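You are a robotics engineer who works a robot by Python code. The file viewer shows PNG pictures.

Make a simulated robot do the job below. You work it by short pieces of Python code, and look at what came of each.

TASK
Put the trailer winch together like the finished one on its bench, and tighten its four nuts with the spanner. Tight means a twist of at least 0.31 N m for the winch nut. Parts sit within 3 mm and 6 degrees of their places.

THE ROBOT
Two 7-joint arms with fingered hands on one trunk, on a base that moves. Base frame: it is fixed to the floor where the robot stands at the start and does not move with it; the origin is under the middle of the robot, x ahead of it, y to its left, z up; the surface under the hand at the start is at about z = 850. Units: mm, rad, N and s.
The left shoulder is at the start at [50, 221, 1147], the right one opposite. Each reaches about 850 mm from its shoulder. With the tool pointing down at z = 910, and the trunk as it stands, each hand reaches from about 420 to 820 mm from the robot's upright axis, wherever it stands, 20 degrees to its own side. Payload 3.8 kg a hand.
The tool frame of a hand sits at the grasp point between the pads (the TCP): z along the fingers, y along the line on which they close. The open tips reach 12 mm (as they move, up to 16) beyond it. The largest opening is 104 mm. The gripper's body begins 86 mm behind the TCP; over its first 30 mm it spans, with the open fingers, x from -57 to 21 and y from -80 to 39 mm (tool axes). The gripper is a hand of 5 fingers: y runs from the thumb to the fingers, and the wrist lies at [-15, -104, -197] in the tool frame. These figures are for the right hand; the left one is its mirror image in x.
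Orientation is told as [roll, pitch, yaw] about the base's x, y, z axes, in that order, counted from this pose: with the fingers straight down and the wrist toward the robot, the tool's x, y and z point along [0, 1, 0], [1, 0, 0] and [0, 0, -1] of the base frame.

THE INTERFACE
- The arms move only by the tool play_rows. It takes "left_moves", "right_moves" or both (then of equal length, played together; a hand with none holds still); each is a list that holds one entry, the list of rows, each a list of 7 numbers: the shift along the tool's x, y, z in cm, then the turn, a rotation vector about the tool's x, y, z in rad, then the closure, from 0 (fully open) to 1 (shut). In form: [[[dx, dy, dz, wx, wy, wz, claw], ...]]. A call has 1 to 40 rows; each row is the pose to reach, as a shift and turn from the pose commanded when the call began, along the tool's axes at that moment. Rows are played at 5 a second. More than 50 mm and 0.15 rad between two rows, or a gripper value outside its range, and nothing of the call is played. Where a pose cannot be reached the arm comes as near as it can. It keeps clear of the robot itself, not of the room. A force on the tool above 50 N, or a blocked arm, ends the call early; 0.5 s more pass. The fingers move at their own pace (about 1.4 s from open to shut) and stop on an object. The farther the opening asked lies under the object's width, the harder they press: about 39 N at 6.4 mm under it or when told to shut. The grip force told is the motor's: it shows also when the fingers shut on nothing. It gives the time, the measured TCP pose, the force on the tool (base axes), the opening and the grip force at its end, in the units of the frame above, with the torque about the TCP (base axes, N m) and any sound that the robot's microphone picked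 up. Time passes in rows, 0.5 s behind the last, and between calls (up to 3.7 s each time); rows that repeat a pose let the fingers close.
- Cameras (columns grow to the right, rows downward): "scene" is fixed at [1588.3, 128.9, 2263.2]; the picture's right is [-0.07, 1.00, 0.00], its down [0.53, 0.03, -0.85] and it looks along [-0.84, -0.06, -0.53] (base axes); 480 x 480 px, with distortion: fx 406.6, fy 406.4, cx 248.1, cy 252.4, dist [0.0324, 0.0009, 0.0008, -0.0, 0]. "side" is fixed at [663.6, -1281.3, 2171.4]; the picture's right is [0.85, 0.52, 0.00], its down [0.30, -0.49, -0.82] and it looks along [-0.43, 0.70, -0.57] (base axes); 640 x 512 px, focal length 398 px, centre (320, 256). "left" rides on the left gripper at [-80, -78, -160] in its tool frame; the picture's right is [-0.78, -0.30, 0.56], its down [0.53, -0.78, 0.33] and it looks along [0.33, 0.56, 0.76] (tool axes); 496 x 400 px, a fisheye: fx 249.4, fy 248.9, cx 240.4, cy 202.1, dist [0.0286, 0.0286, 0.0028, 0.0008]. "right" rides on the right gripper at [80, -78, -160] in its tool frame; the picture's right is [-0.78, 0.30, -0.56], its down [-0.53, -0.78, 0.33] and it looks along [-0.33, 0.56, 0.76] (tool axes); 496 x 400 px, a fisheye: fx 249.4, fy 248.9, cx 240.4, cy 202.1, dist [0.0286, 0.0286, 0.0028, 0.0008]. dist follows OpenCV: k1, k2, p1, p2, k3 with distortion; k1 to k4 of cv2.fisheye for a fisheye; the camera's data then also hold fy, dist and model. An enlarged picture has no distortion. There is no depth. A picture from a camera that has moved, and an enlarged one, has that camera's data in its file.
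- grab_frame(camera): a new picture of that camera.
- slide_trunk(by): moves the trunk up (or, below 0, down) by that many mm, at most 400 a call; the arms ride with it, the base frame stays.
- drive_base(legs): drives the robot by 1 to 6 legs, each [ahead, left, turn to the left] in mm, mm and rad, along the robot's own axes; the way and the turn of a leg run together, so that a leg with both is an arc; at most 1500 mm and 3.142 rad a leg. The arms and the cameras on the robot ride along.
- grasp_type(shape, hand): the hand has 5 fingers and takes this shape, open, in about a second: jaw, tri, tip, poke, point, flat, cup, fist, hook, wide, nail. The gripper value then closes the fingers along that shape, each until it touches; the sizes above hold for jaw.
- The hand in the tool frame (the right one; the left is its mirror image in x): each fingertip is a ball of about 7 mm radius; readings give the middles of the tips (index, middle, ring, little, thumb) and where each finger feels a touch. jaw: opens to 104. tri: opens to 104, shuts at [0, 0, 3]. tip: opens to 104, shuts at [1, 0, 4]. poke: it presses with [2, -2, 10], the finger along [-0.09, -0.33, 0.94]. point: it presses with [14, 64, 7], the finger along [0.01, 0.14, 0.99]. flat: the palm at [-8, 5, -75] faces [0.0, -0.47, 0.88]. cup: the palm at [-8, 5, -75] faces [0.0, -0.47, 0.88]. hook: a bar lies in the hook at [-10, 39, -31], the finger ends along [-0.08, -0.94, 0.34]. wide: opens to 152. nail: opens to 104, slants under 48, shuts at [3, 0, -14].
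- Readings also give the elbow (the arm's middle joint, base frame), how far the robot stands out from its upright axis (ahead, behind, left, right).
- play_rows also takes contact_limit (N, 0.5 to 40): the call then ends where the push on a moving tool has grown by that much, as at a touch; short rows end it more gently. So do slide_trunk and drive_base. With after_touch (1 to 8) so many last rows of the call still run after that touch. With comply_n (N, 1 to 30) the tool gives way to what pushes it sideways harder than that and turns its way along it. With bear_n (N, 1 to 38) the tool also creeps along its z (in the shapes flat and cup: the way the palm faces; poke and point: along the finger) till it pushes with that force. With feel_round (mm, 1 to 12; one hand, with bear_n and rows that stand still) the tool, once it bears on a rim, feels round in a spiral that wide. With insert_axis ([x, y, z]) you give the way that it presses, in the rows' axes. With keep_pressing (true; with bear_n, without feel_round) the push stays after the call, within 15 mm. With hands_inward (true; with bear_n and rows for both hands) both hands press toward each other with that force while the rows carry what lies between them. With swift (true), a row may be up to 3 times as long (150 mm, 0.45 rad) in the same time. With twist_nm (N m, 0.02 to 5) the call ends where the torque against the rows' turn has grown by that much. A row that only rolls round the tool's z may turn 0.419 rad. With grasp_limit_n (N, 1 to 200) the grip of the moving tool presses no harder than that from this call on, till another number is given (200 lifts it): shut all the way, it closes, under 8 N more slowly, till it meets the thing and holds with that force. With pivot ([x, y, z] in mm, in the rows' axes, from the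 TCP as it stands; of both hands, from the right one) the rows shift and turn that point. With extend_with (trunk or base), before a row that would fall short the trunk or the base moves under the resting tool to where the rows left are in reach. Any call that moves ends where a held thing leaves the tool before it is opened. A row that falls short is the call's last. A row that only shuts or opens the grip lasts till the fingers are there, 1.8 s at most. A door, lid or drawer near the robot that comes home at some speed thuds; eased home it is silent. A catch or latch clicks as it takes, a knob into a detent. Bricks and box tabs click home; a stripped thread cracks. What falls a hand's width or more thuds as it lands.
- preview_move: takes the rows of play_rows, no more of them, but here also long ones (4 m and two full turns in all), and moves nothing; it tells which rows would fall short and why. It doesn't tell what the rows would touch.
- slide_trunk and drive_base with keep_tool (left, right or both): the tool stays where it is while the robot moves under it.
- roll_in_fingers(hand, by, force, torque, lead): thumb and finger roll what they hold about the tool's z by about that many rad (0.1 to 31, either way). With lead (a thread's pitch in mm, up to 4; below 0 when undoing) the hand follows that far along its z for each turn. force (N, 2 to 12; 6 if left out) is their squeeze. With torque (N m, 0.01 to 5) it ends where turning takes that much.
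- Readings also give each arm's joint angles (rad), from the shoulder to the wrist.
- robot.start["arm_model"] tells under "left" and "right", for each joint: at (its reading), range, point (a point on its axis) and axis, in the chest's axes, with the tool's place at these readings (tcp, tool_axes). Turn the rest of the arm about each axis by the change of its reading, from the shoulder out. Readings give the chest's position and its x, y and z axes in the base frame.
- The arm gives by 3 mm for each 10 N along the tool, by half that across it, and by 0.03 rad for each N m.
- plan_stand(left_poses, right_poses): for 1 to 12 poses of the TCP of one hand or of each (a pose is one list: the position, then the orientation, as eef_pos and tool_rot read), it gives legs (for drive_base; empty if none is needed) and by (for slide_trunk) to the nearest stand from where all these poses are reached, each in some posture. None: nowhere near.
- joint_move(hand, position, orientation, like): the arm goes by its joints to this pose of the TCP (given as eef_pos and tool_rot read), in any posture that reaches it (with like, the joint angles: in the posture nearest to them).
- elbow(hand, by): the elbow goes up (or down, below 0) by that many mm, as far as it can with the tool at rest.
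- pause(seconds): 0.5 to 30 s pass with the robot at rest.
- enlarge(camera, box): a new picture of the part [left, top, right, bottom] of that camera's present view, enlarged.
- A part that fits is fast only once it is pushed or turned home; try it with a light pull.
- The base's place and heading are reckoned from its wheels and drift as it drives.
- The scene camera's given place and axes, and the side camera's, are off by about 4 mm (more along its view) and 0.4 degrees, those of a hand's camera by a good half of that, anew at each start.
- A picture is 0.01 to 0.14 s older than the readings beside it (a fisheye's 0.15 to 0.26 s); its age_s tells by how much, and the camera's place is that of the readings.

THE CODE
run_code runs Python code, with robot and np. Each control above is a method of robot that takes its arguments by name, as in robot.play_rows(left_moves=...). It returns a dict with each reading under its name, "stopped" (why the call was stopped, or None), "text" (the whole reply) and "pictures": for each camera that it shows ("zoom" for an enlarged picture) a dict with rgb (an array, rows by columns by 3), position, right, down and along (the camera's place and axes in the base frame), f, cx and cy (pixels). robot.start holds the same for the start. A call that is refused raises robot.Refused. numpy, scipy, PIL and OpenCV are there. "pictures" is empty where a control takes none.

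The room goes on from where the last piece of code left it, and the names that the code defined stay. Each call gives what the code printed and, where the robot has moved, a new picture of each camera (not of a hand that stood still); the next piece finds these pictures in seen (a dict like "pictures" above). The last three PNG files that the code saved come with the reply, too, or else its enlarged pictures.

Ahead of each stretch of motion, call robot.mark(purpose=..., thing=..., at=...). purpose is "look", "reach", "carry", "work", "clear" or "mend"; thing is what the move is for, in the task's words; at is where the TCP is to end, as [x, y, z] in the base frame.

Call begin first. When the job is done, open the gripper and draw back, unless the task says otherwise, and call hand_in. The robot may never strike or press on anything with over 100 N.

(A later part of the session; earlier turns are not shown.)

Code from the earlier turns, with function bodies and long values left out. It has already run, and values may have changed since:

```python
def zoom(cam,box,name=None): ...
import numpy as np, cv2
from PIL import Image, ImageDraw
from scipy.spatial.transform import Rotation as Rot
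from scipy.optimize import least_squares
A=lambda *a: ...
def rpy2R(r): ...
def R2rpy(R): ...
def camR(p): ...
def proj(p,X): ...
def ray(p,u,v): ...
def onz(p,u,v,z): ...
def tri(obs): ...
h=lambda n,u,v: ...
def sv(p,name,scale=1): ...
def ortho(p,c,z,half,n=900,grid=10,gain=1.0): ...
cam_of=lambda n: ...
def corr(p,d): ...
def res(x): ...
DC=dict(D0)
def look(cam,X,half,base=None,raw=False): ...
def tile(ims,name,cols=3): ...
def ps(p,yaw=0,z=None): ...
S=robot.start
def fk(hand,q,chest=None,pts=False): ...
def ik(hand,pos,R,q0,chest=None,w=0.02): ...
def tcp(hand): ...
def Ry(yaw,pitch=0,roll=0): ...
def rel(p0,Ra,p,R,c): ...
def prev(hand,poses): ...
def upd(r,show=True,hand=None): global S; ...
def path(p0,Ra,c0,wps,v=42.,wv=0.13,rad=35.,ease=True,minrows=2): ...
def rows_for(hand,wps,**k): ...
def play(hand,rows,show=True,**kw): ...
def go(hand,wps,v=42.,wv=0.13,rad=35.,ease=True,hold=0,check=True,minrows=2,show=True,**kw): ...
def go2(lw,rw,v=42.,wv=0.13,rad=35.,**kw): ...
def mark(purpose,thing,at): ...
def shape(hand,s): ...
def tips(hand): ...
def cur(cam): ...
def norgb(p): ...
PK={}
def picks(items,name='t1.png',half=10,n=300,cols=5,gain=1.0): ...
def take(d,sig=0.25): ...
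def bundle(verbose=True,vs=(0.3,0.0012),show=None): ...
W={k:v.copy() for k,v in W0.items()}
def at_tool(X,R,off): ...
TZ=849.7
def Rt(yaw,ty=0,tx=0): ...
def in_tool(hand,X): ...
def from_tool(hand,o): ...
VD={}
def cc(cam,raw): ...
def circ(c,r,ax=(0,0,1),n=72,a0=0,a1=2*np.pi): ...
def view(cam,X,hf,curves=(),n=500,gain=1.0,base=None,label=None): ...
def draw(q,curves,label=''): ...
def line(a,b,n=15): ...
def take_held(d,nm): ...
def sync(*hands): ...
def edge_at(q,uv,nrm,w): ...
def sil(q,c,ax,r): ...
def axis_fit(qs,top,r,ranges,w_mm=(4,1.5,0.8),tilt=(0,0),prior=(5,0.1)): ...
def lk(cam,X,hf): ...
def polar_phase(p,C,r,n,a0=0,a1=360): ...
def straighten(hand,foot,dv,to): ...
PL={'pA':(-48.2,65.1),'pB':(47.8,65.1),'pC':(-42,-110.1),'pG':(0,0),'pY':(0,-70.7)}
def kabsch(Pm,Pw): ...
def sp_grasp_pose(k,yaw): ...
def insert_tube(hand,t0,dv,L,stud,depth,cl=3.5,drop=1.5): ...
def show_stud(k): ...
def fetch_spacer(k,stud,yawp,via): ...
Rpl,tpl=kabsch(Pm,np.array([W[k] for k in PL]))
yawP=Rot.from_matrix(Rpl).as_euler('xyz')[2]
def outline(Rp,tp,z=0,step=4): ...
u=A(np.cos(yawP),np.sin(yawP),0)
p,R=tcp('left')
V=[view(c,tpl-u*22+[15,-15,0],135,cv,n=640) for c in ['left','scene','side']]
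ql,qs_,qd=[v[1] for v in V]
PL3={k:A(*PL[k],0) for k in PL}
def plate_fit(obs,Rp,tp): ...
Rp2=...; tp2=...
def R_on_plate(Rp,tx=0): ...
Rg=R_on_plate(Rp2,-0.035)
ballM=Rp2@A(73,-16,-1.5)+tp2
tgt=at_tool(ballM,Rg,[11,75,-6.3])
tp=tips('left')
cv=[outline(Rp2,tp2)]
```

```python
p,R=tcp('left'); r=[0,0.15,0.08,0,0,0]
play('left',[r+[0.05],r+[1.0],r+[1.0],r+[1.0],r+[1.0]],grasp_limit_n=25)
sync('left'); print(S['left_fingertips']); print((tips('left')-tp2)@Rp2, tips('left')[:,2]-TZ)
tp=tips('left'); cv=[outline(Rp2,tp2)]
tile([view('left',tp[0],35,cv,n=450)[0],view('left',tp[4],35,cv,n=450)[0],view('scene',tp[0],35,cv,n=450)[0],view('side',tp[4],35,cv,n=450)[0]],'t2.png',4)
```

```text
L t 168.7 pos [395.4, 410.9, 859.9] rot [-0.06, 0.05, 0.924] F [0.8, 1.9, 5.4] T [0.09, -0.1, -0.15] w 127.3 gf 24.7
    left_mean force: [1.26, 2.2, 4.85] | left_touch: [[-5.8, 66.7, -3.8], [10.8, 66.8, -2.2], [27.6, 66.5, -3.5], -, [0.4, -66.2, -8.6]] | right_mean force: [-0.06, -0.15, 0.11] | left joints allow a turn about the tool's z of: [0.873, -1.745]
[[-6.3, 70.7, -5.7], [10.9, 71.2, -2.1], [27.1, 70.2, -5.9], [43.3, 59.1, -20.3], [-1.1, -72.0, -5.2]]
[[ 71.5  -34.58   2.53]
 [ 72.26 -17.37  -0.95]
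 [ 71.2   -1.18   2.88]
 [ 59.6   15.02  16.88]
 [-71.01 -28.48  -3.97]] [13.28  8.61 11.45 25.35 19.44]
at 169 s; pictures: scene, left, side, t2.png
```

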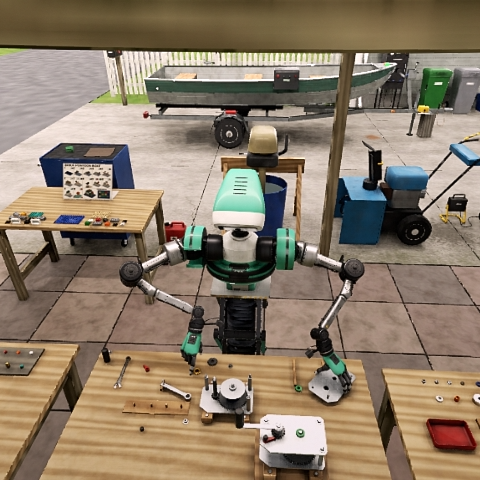

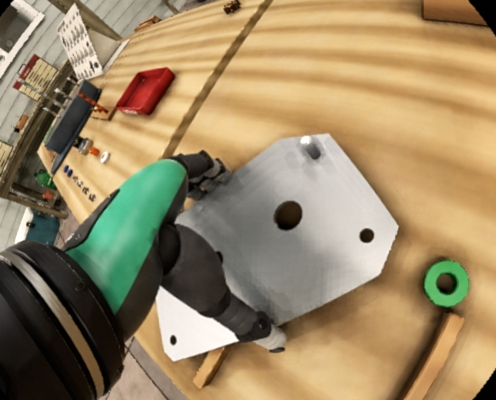

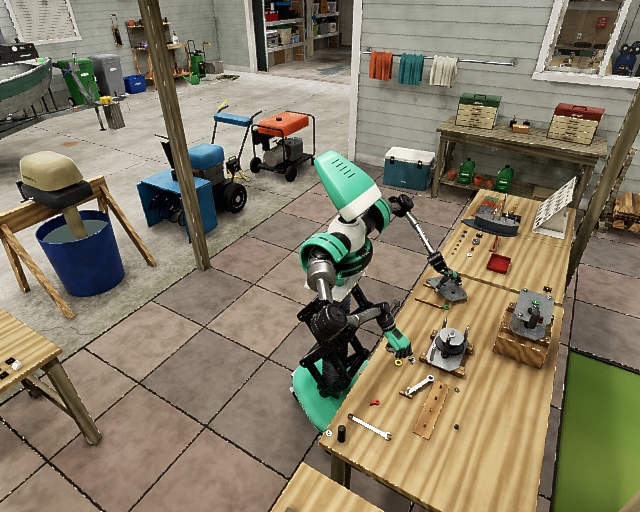

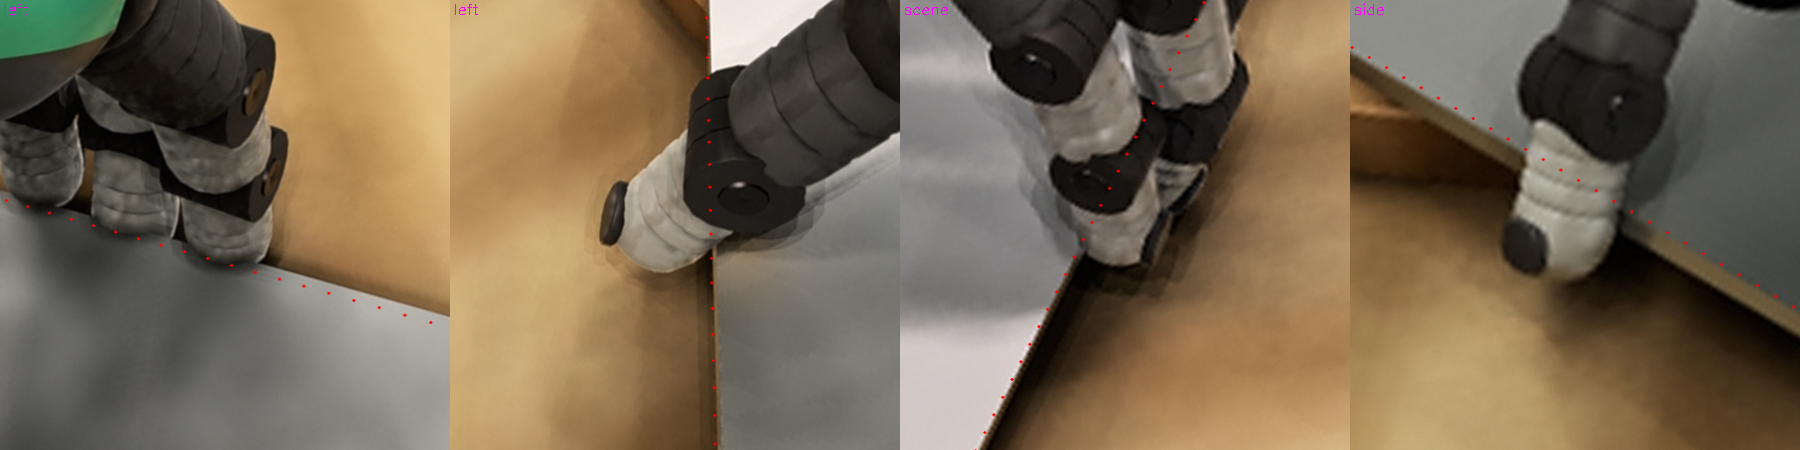

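```python
p,R=tcp('left'); Rin0,tin0=R.T@Rp2,R.T@(tp2-p)
mark('carry','cover plate',[518,-22,955])
go('left',[(p+[0,0,20],)],v=5,hold=2)
print(S['left_fingertips']); sync('left')
def plate_pred():
    p,R=tcp('left'); return R@Rin0,R@tin0+p
Rq,tq=plate_pred()
for k in PL3: W['q'+k]=Rq@PL3[k]+tq
picks([('left','qpG',14),('left','qpY',14),('left','qpC'),('left','qpA'),('left','qpP'),('scene','qpG',14),('scene','qpY',14),('scene','qpC'),('side','qpA'),('side','qpY',14)])
tp=tips('left'); cv=[outline(Rq,tq)]
tile([view('left',tp[0],35,cv,n=450)[0],view('left',tp[4],35,cv,n=450)[0],view('scene',tp[0],35,cv,n=450)[0],view('side',tp[4],35,cv,n=450)[0]],'t2.png',4)
```

```text
L t 170.8 pos [394.3, 410.8, 877.0] rot [-0.061, 0.057, 0.925] F [0.1, -0.2, 0.7] T [0.04, -0.02, 0.02] w 23.9 gf 15.1
    left_mean force: [-1.1, -1.32, 1.83] | right_mean force: [0.14, -0.04, -0.18] | left joints allow a turn about the tool's z of: [0.873, -1.745]
[[-6.1, 10.8, 1.4], [11.2, 12.4, 2.6], [27.2, 63.3, -3.2], [43.3, 21.7, -13.0], [-2.5, -6.3, -1.5]]
at 172 s; pictures: scene, left, side, t1.png, t2.png
```

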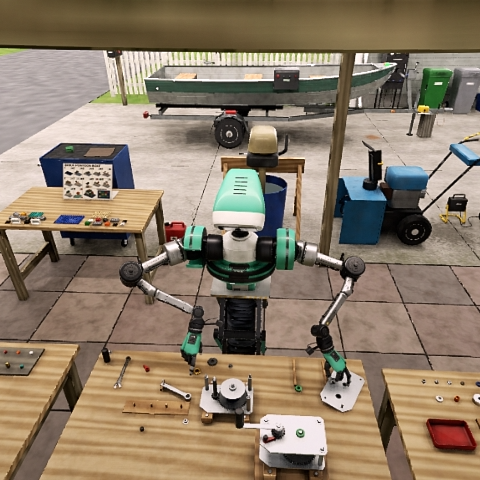

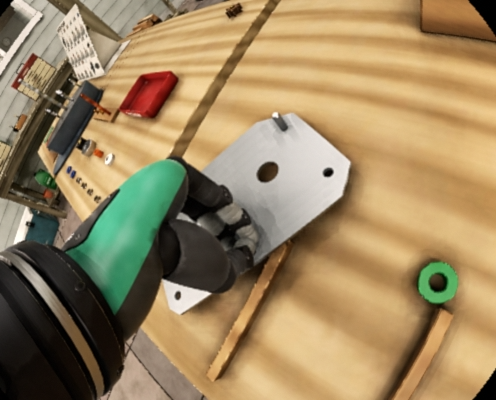

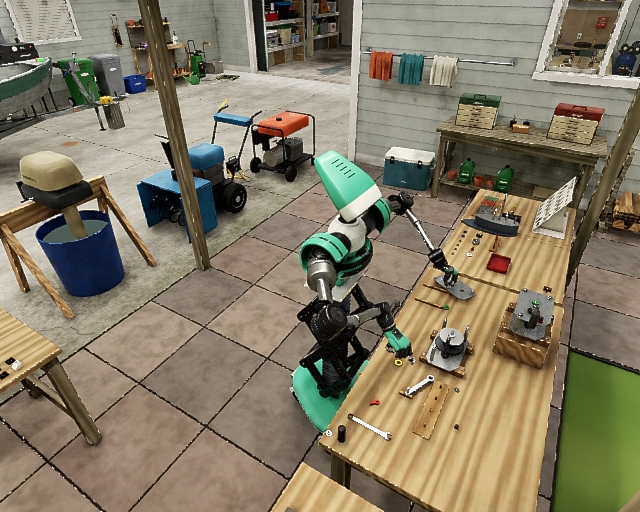

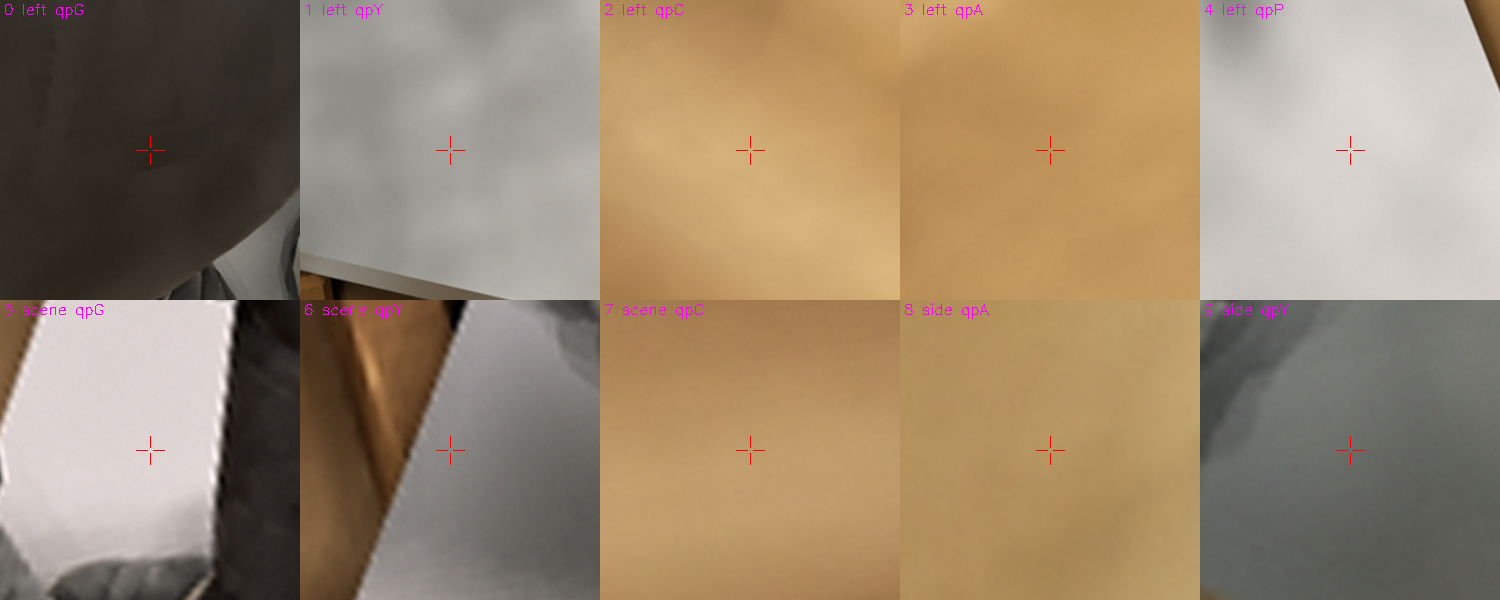

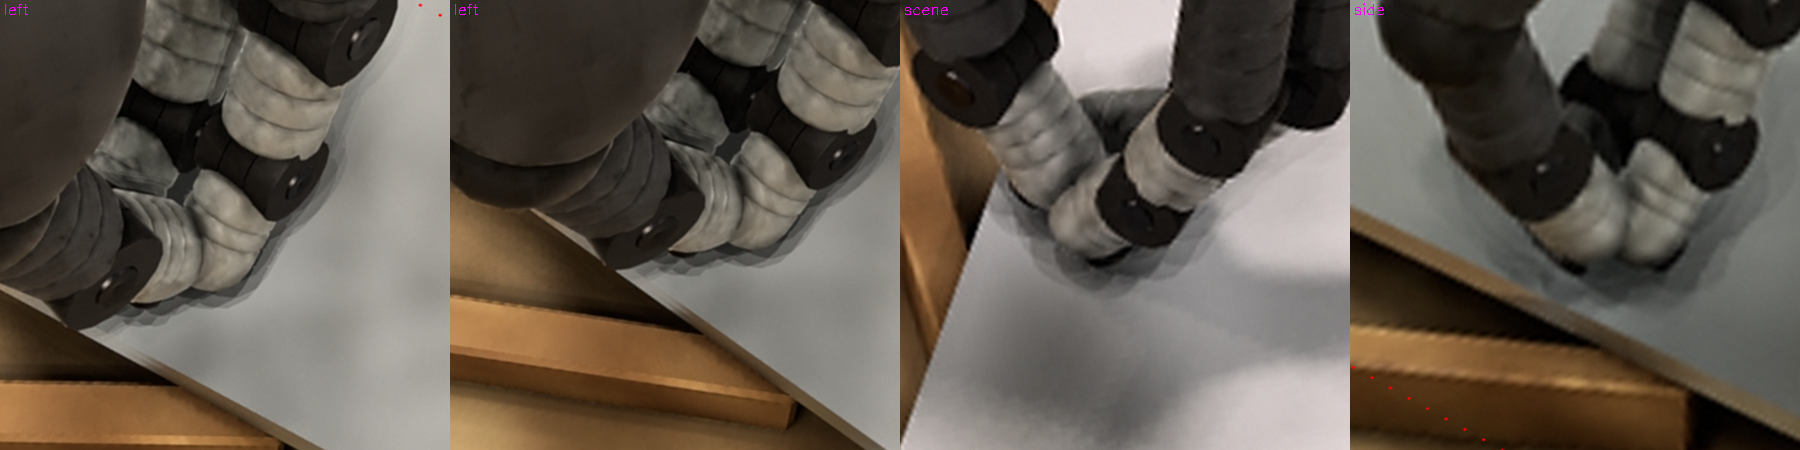

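```python
C=tp2+[35,40,-5]
V=[view(c,C,135,[],n=640) for c in ['left','scene','side']]
tile([v[0] for v in V],'t2.png',4)
```

```text
at 172 s; pictures: t2.png
```

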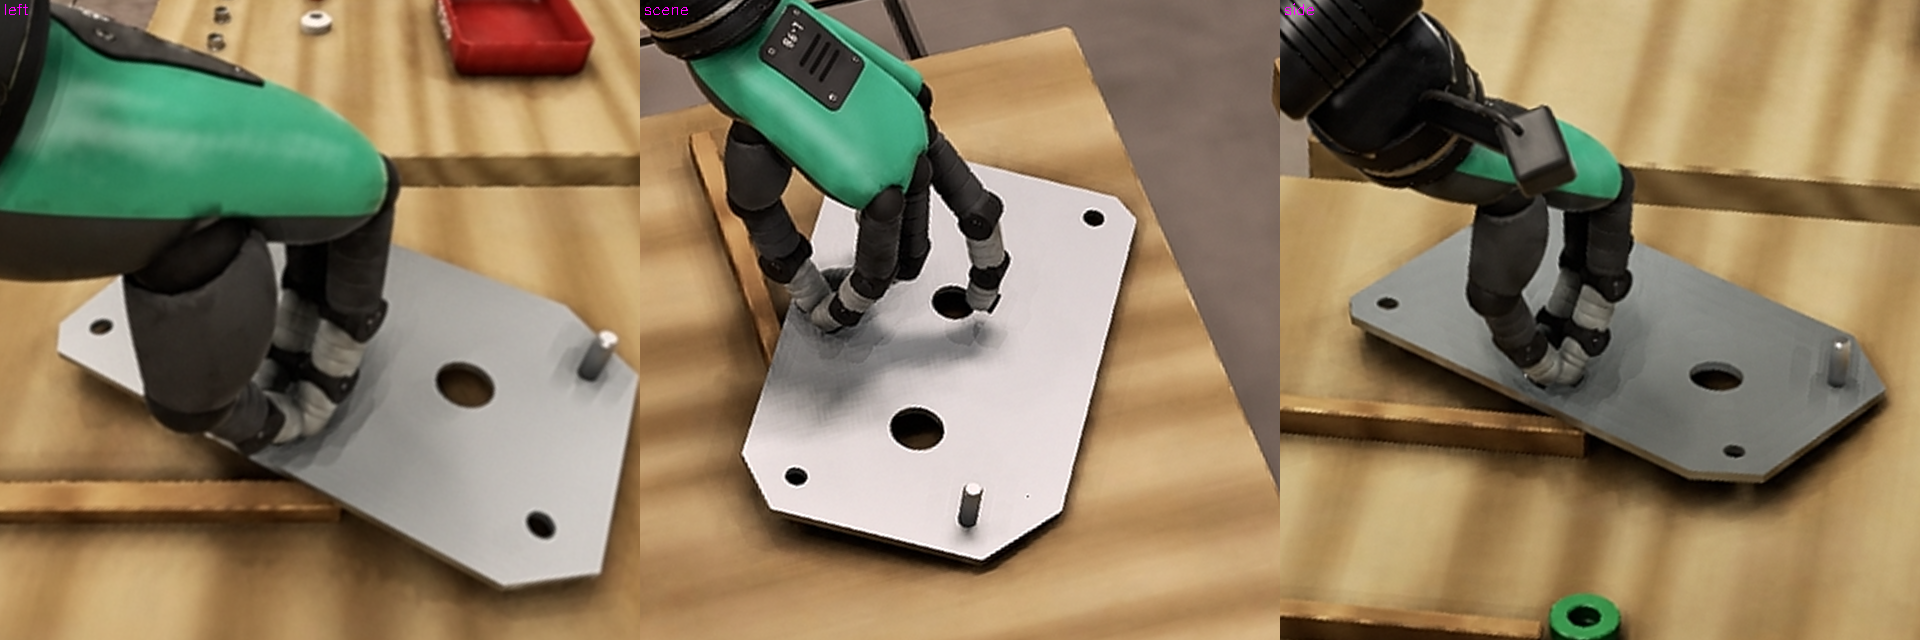

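```python
ql,qs_,qd=[v[1] for v in V]
Rp3,tp3=plate_fit([('pG',qs_,312,302),('pB',qs_,453,217),('pY',ql,465,385),('pY',qs_,277,428),('pY',qd,436,376),('pC',ql,541,525),('pC',qs_,156,476),('pC',qd,454,451),('pA',ql,101,327),('pA',qd,107,302),('pP',ql,609,337),('pP',qs_,333,488),('pP',qd,562,343)],Rp2,tp2+[35,40,-5])
for pt in [(66,70),(66,-94),(-66,70),(-66,-105),(0,-21.5)]: print(pt,Rp3@A(*pt,-4)+tp3-[0,0,TZ])
print('batten2 end corners',tri([(ql,340,482),(qd,305,430)]),onz(qd,305,430,863.7),onz(qs_,52,135,863.7),onz(qs_,70,131,863.7))
ob=ortho(lk('scene',[390,400,863],200),[390,400],863.7,190,n=950,grid=20); Image.fromarray(ob).save('t1.png')
```

```text
plate [400.61 467.22 863.15] [0.0001, 0.1098, 1.0732] res 2.1
(66, 70) [370.2  557.9    2.25]
(66, -94) [514.32 479.62   2.23]
(-66, 70) [307.58 442.6   16.71]
(-66, -105) [461.36 359.07  16.69]
(0, -21.5) [419.3  456.58   9.47]
batten2 end corners (array([414.05, 396.84, 856.63]), array([1.6, 1.6])) [413.93 387.1  863.7 ] [275.79 384.59 863.7 ] [275.64 392.72 863.7 ]
at 172 s; pictures: t1.png
```

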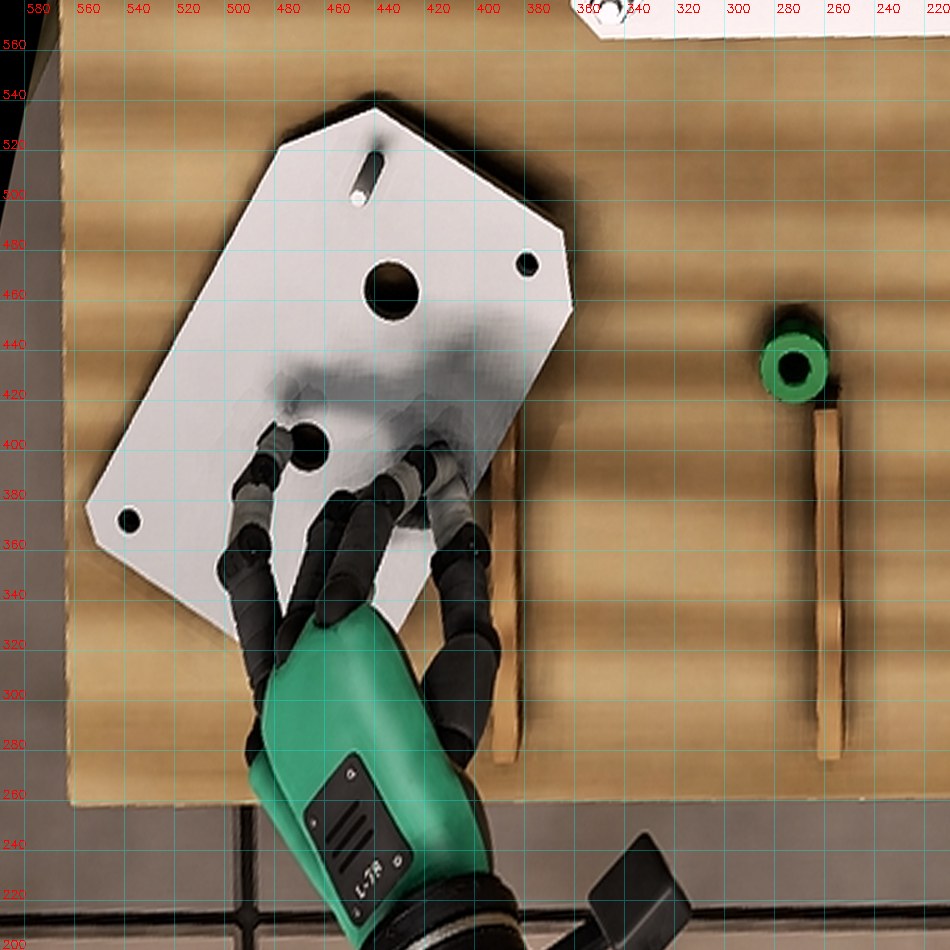

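```python
def R_holes(Rp): return np.stack([Rp[:,0],-Rp[:,1],-Rp[:,2]],1)
Rh=R_holes(Rp3); mid=Rp3@A(0,-35.4,-3.5)+tp3
for yy,pp in [(-1.57,[346,313,868]),(-1.4,[346,313,868]),(0,[346,322,860])]: print(ik('left',A(pp),Ry(yy),A(S['left_joint angles'])))
tgt=at_tool(mid,Rh,[-0.6,0,3.5]); print(tgt,R2rpy(Rh))
p,R=tcp('left')
mark('mend','cover plate',tgt)
go('left',[(p+[0,0,30],R,0.7),(tgt+[0,0,45],Rh,0.4)],rad=15,v=30)
shape('left','tip')
go('left',[(tgt+[0,0,20],Rh,1-56/104)],v=15,hold=3); sync('left')
print(S['left_fingertips']); print((tips('left')-tp3)@Rp3)
for k in PL3: W['q'+k]=Rp3@PL3[k]+tp3
picks([('left','qpG',30),('left','qpY',30),('left','qpC'),('left','qpB'),('left','qpP'),('scene','qpG',30),('scene','qpY',30),('side','qpG',30),('side','qpY',30),('side','qpB')])
```

```text
(array([ 0.5 ,  1.33, -0.96,  1.71, -1.16,  1.01,  1.59]), np.float64(7.633232372978078e-05), np.float64(0.0), array([1.65, 1.24, 1.61, 0.8 , 1.71, 0.99, 1.41]))
(array([ 0.46,  1.39, -0.97,  1.77, -1.14,  0.86,  1.72]), np.float64(0.0005713608996776537), np.float64(0.0), array([1.62, 1.18, 1.6 , 0.74, 1.73, 1.14, 1.28]))
(array([ 0.27,  1.53, -1.02,  2.19,  0.23, -0.67,  1.37]), np.float64(0.00908206006759819), np.float64(2.4397401420955e-05), array([1.42, 1.03, 1.54, 0.32, 2.63, 1.34, 1.63]))
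[432.01 450.85 863.08] [-0.11  0.   -0.5 ]
L t 175.2 pos [432.0, 449.4, 908.2] rot [-0.112, -0.003, -0.496] F [0.5, 0.7, -0.5] T [-0.04, -0.01, 0.03] w 93.3 gf 0.0
    left joints allow a turn about the tool's z of: [1.745, -0.175]
left tip [[0.3, 56.9, 3.3], [8.9, -2.7, -46.1], [25.2, -7.2, -49.6], [36.7, -8.8, -55.9], [-0.5, -58.9, 2.0]] 101.5
L t 177.9 pos [431.0, 451.3, 883.3] rot [-0.106, 0.001, -0.494] F [-0.3, -0.4, -0.7] T [0.01, -0.02, 0.01] w 49.9 gf 0.0
    left_mean force: [-0.06, -0.26, -0.11] | right_mean force: [0.0, 0.23, -0.02] | left joints allow a turn about the tool's z of: [1.396, -0.175]
[[-0.5, 32.5, 4.5], [9.3, -3.8, -48.0], [24.7, -6.9, -55.4], [35.8, -8.2, -62.6], [0.8, -33.7, 2.1]]
[[ -1.42 -67.67  15.54]
 [  8.17 -31.38  68.08]
 [ 23.54 -28.24  75.52]
 [ 34.62 -26.92  82.74]
 [ -0.32  -1.47  17.99]]
at 178 s; pictures: scene, left, side, t1.png
```

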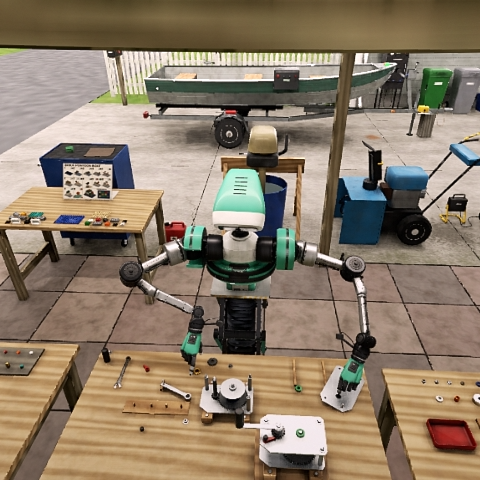

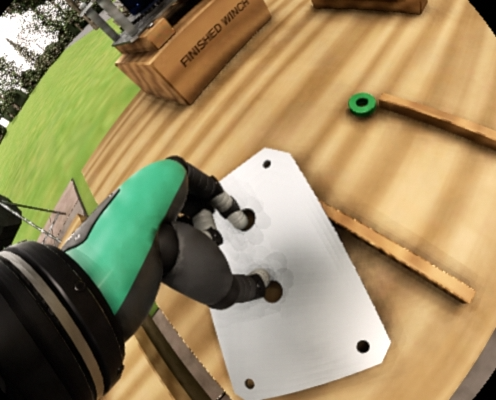

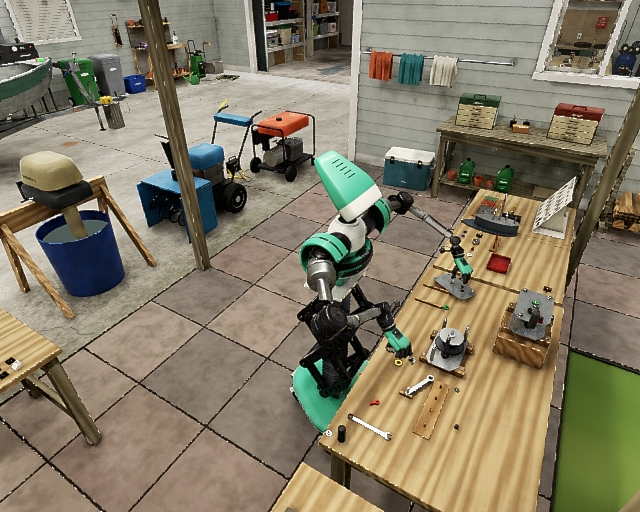

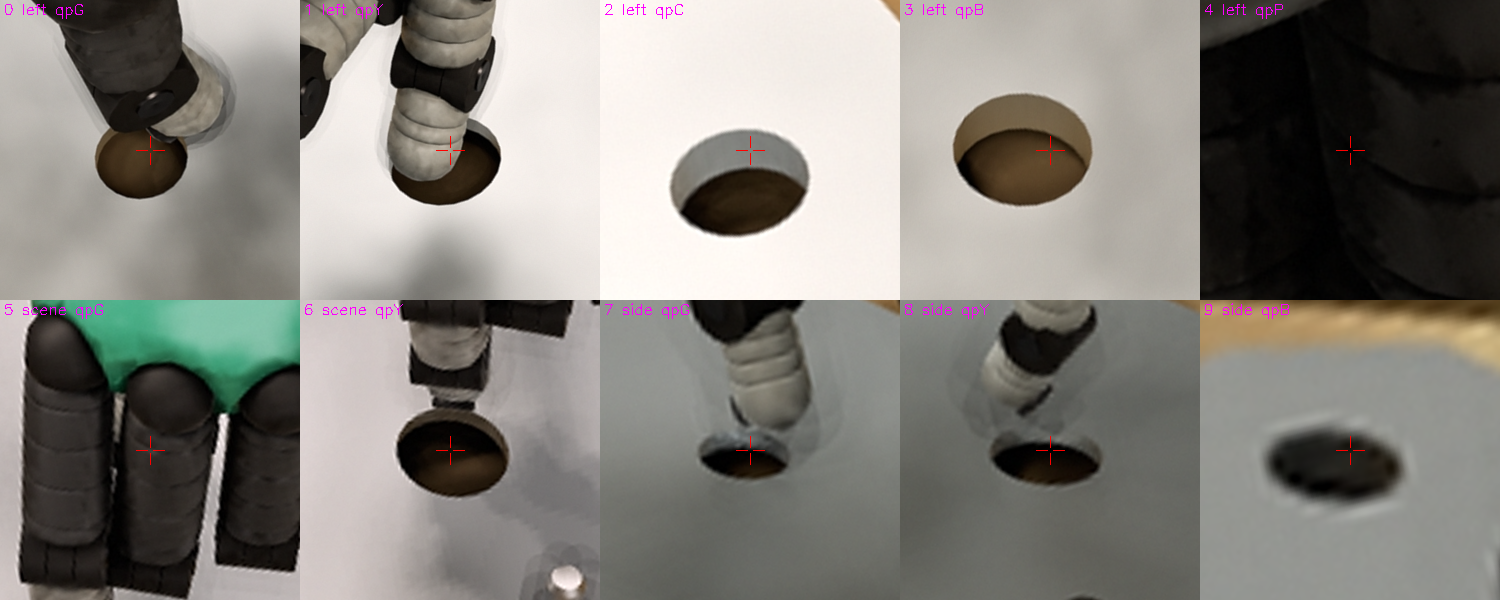

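```python
def pk_obs(d):
    o=[]
    for i,(uu,vv) in d.items():
        cam,k,raw,p,X,a,b,s,n,cols=PK[i]; uu-=(i%cols)*n; vv-=(i//cols)*n
        Y=X+(uu-n/2)*s*a+(vv-n/2)*s*b; q=cc(cam,raw); o.append((k[1:],q,*proj(p,Y)[0]))
    return o
Rp3,tp3=plate_fit(pk_obs({0:(141,160),1:(446,160),2:(740,182),3:(1023,149),6:(453,452),7:(744,454),8:(1046,458),9:(1335,463)}),Rp3,tp3)
upd(robot.pause(seconds=0.5),hand='left'); sync('left'); print(S['left_fingertips']); print((tips('left')-tp3)@Rp3)
print(S['left_joint angles'])
```

```text
plate [399.38 468.3  861.32] [0.0064, 0.1174, 1.074] res 0.75
L t 178.5 pos [431.0, 451.4, 883.4] rot [-0.106, 0.001, -0.494] F [0.8, -0.6, -0.1] T [0.04, 0.01, -0.03] w 54.9 gf 0.2
    left_mean force: [0.04, -0.05, -0.08] | right_mean force: [-0.44, 0.15, 0.33]
[[0.8, 35.2, 3.6], [8.9, -3.2, -46.4], [24.7, -6.3, -54.7], [36.9, -8.0, -61.9], [-0.1, -36.2, 2.6]]
[[ -0.78 -71.81  18.77]
 [  6.75 -33.12  68.64]
 [ 22.46 -29.94  77.07]
 [ 34.59 -28.17  84.38]
 [ -1.85  -0.41  19.37]]
[0.408, 1.398, -0.824, 1.45, 2.066, -0.663, -0.857]
at 178 s; pictures: scene, left, side
```

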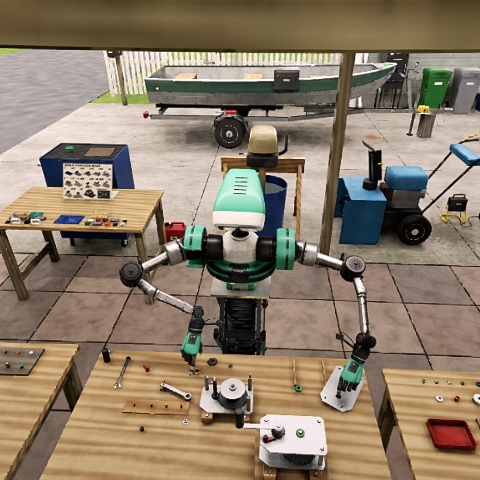

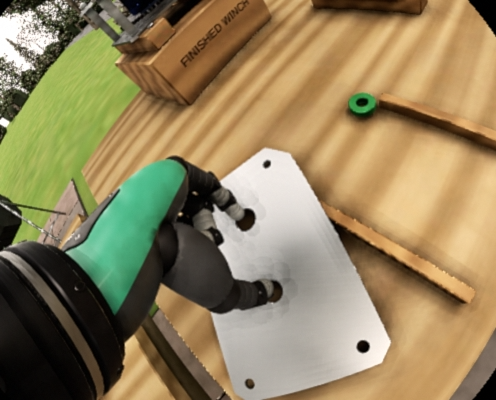

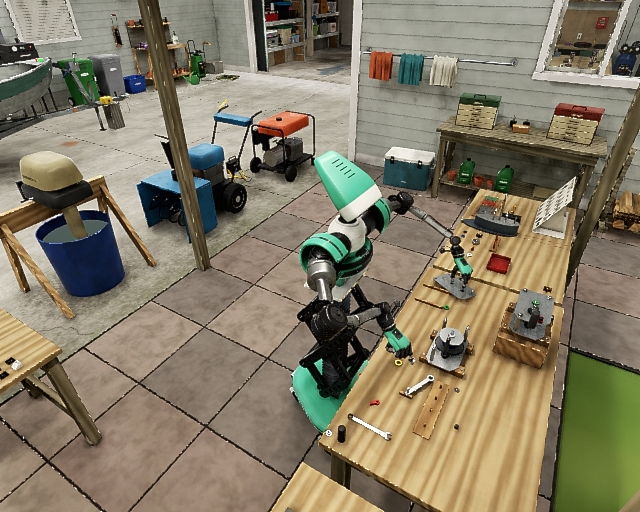

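```python
p,R=tcp('left'); c=0.505
d=Rp3@A(1.2,1.5,0); n=Rp3[:,2]
Q=[(p+d-n*3,R,c),(p+d-n*7,R,c),(p+d-n*10,R,c)]+path(p+d-n*10,R,c,[(p+d-n*25,R,c)],v=2.5,ease=False)
play('left',[rel(p,R,*q) for q in Q],contact_limit=3)
sync('left'); print(S['left_fingertips']); print((tips('left')-tp3)@Rp3,tips('left')[[0,4],2]-TZ)
picks([('left','qpG',30),('left','qpY',30),('scene','qpY',30),('side','qpG',30),('side','qpY',30)])
```

```text
L t 180.9 pos [429.8, 451.3, 861.7] rot [-0.106, 0.003, -0.494] F [-0.5, 0.2, 0.8] T [0.01, 0.01, -0.01] w 51.4 gf 0.0
STOPPED: stopped in row 9 (left hand): the force on the tool changed by as much as was asked; the commanded pose now lies on the row's line, as far along as the tool got
    left_touch: [-, -, -, -, [5.4, -37.3, 11.9]] | left joints allow a turn about the tool's z of: [1.222, -0.175] | stopped in row 9 (left hand): the force on the tool changed by as much as was asked; the commanded pose now lies on the row's line, as far along as the tool got
[[-0.8, 33.3, 4.2], [8.9, -3.2, -46.4], [24.7, -6.3, -54.7], [35.8, -8.2, -62.7], [-0.6, -34.7, 2.9]]
[[ -1.12 -68.62  -3.38]
 [  7.97 -31.89  47.16]
 [ 23.68 -28.71  55.61]
 [ 34.69 -26.75  63.71]
 [ -1.13  -0.62  -2.35]] [7.95 9.41]
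at 181 s; pictures: scene, left, side, t1.png
```

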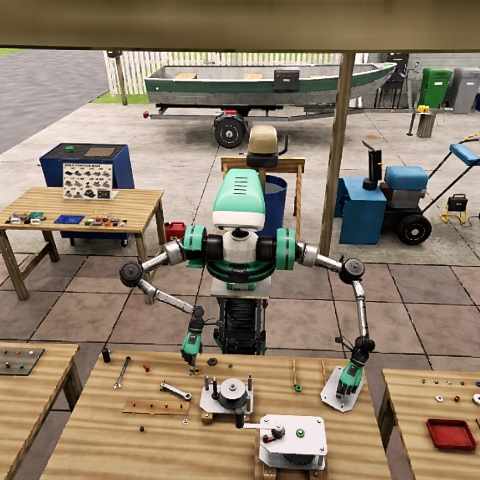

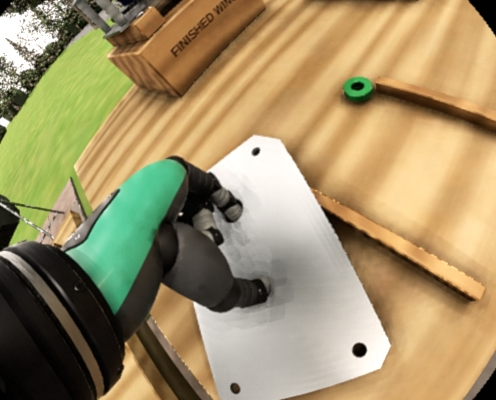

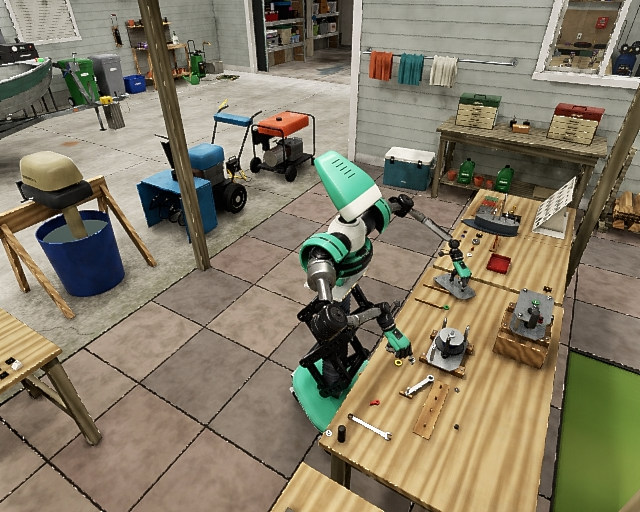

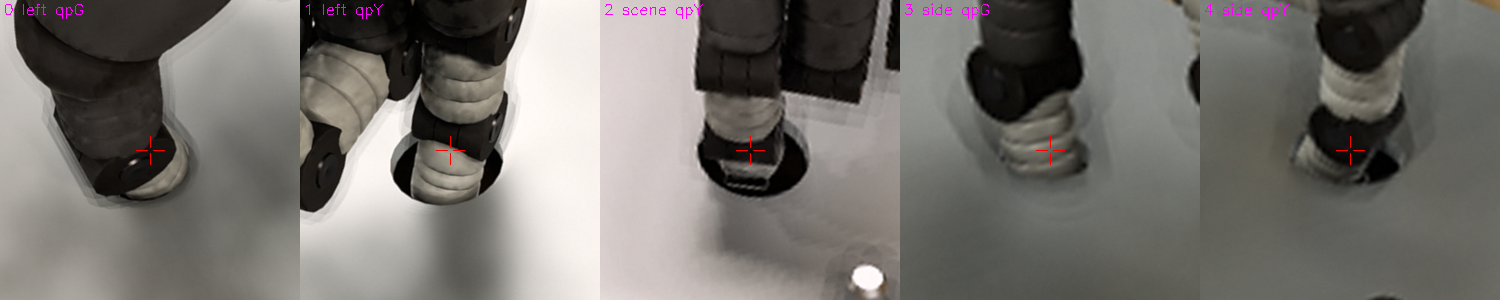

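```python
play('left',[[0,0,0,0,0,0,0.65]]*4,grasp_limit_n=18); print(S['left_fingertips'])
sync('left'); p,R=tcp('left'); Rin0,tin0=R.T@Rp3,R.T@(tp3-p)
mark('carry','cover plate',[346,313,868])
go('left',[(p+[0,0,14],)],v=4,hold=2); print(S['left_fingertips'])
sync('left'); Rq,tq=plate_pred(); cv=[outline(Rq,tq)]
tile([view(c,tq+[15,-10,0],125,cv,n=560)[0] for c in ['left','scene','side']],'t2.png',4)
```

```text
L t 182.6 pos [429.7, 450.9, 861.6] rot [-0.106, 0.003, -0.494] F [-0.4, -1.1, 0.6] T [0.03, 0.02, -0.06] w 42.2 gf 17.9
    left_mean force: [0.02, 0.19, 1.19] | left_touch: [[-0.4, 24.5, 4.7], -, -, -, [-0.2, -25.6, 3.7]] | right_mean force: [0.2, -0.06, -0.05] | left joints allow a turn about the tool's z of: [1.222, -0.175]
[[-0.2, 28.1, 3.6], [8.5, -2.4, -56.5], [25.3, -7.3, -63.7], [36.2, -6.5, -69.6], [0.1, -31.0, 2.3]]
L t 184.2 pos [428.9, 450.2, 874.7] rot [-0.106, 0.001, -0.493] F [0.7, 0.8, 0.2] T [0.03, -0.04, 0.04] w 34.2 gf 0.1
STOPPED: stopped in row 6 (left hand): the held thing left the tool; the commanded pose is now the measured one
    left joints allow a turn about the tool's z of: [1.396, -0.175] | stopped in row 6 (left hand): the held thing left the tool; the commanded pose is now the measured one
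[[-0.1, 24.8, 4.1], [9.3, -3.4, -46.9], [25.2, -6.4, -55.5], [36.5, -8.6, -61.9], [-0.1, -25.8, 3.0]]
at 184 s; pictures: scene, left, side, t2.png
```

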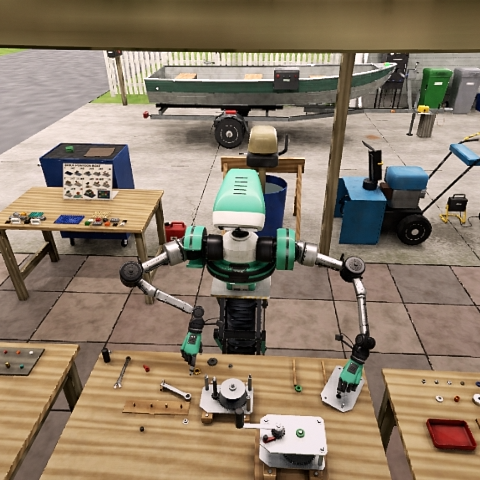

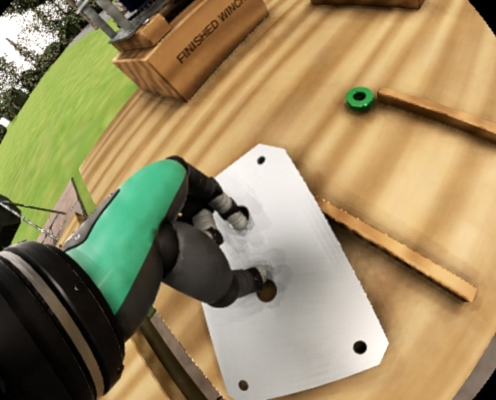

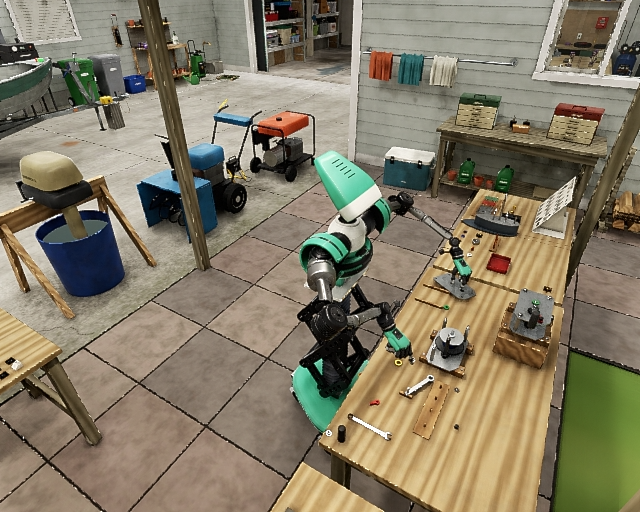

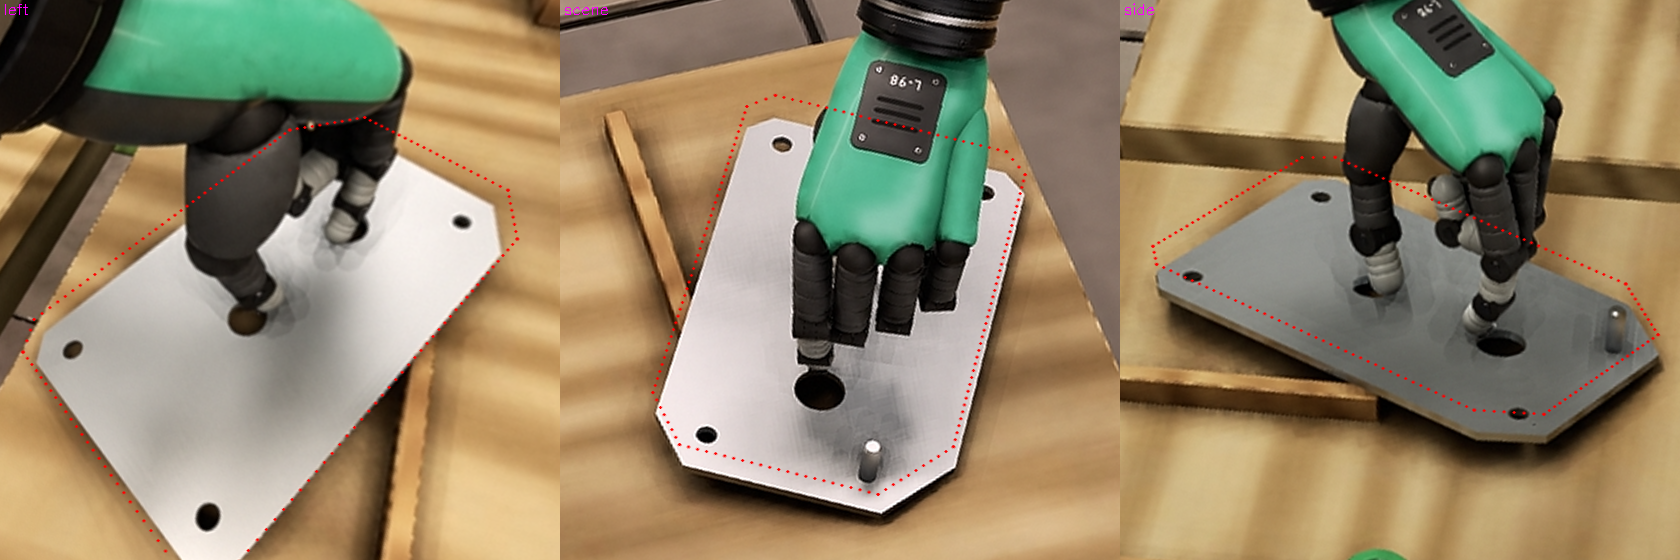

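```python
for k in PL3: W['q'+k]=Rp3@PL3[k]+tp3
picks([('left','qpG',14),('left','qpC'),('left','qpB'),('left','qpA'),('scene','qpY',14),('scene','qpC'),('scene','qpA'),('side','qpY',14),('side','qpB'),('side','qpC')])
```

```text
at 184 s; pictures: t1.png
```

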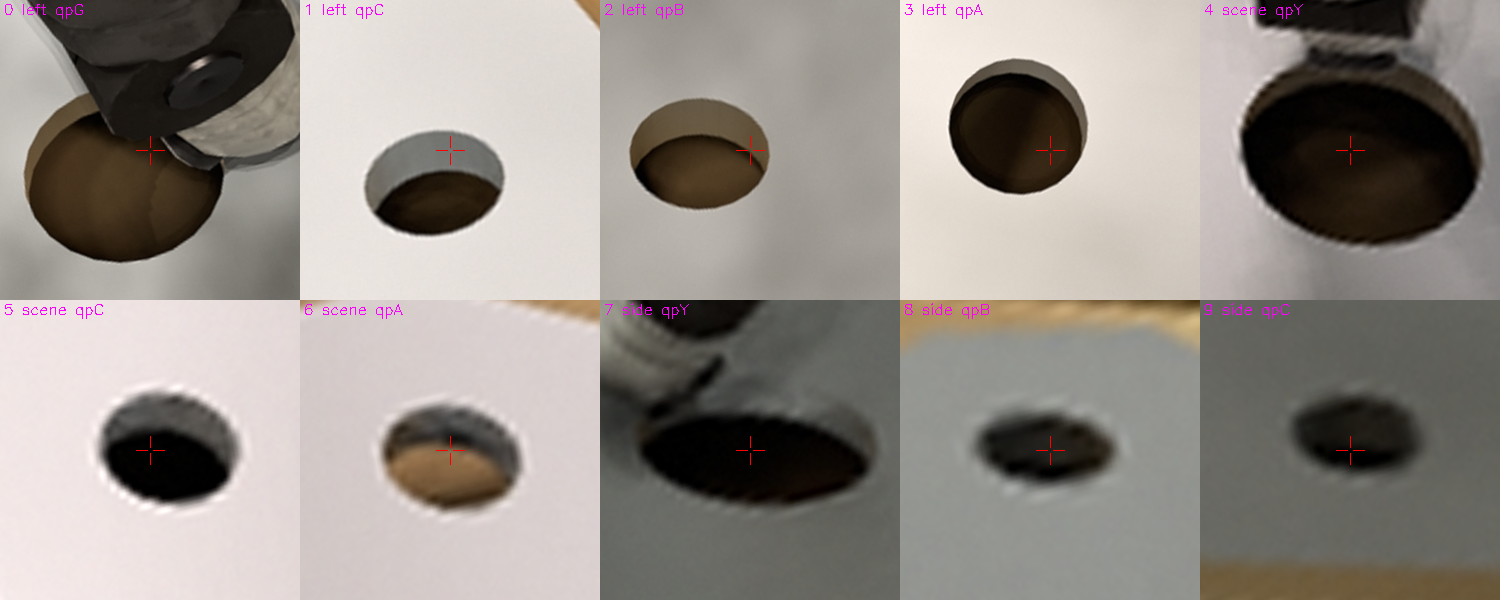

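```python
def plate_fit2(d,Rp,tp,hand='left'):
    O=[]
    for i,(uu,vv) in d.items():
        cam,k,raw,p,X,a,b,s,n,cols=PK[i]; uu-=(i%cols)*n; vv-=(i//cols)*n
        Y=X+(uu-n/2)*s*a+(vv-n/2)*s*b; O.append((cam,k,raw,proj(p,Y)[0]))
    def f(x):
        R_=Rot.from_rotvec(x[3:6]).as_matrix()@Rp; r=[]
        for cam,k,raw,uv in O:
            X=R_@PL3[k[1:]]+tp+x[:3] if k[0]=='q' else W[k]
            q=corr(raw,DC[cam]+(x[6:] if cam==hand else 0))
            r+=list((proj(q,X)[0]-uv)*np.linalg.norm(X-q['position'])/q['f']/(0.2 if cam==hand else 0.4))
        return np.r_[r,x[6:9]/0.9,x[9:]/0.003,x[:3]/10,x[3:6]/0.1]
    s=least_squares(f,np.zeros(12),loss='soft_l1',x_scale=[1,1,1,.01,.01,.01]*2); R_=Rot.from_rotvec(s.x[3:6]).as_matrix()@Rp
    raw=[o[2] for o in O if o[0]==hand][0]; VD[(hand,tuple(np.round(raw['position'],1)))]=s.x[6:]
    print('plate',tp+s.x[:3],Rot.from_matrix(R_).as_euler('xyz').round(4).tolist(),'res(sigma)',np.abs(s.fun[:-12]).max().round(2),'view',s.x[6:9],s.x[9:]*1000); return R_,tp+s.x[:3]
Rp3,tp3=plate_fit2({0:(124,175),1:(434,183),2:(700,153),3:(1018,126),4:(1361,153),5:(168,447),6:(452,457),7:(758,448),8:(1046,447),9:(1357,434)},Rp3,tp3)
sync('left'); yw=Rot.from_matrix(Rp3).as_euler('xyz')[2]
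def hole_pose(pG,psi,zt,zi):
    u=A(np.sin(psi),-np.cos(psi),0); a=A(pG[0],pG[1],TZ+zt)+u*1.0
    tx=-np.arcsin((zi-zt+1.2)/68.); Rr=Rt(psi-np.pi/2,0,tx)
    return at_tool(a,Rr,[-0.3,-34.6,2.8]),Rr
p0_,R0_=hole_pose(tp3,yw,8.8,8.8); c=0.505
p,R=tcp('left'); mark('mend','cover plate',p0_)
Q=[(p0_+[0,0,15],R0_,c)]*3+[(p0_+[0,0,13],R0_,c)]+path(p0_+[0,0,13],R0_,c,[(p0_+[0,0,-2],R0_,c)],v=2.5,ease=False)
play('left',[rel(p,R,*q) for q in Q],contact_limit=3)
sync('left'); print(S['left_fingertips']); print((tips('left')[[0,4]]-tp3)@Rp3,tips('left')[[0,4],2]-TZ)
```

```text
plate [399.41 468.97 861.12] [0.0012, 0.1146, 1.0788] res(sigma) 2.26 view [-1.25 -1.51  1.17] [-2.5   1.36 -0.52]
sync left by landmarks, shift [2.7  0.04 0.17]
L t 186.9 pos [428.6, 452.6, 862.9] rot [-0.001, -0.016, -0.488] F [0.4, -0.2, 1.3] T [0.01, 0.02, 0.02] w 50.4 gf 0.1
STOPPED: stopped in row 10 (left hand): the force on the tool changed by as much as was asked; the commanded pose now lies on the row's line, as far along as the tool got
    left_touch: [-, -, -, -, [-2.8, -38.2, 10.7]] | left joints allow a turn about the tool's z of: [2.269, 0.0] | stopped in row 10 (left hand): the force on the tool changed by as much as was asked; the commanded pose now lies on the row's line, as far along as the tool got
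[[-1.0, 33.0, 4.3], [9.3, -3.4, -47.2], [25.2, -6.4, -55.5], [36.5, -8.6, -61.9], [0.1, -34.1, 3.4]]
[[ -1.85 -66.95  -2.6 ]
 [ -1.01   0.16  -2.8 ]] [8.97 8.76]
at 187 s; pictures: scene, left, side
```

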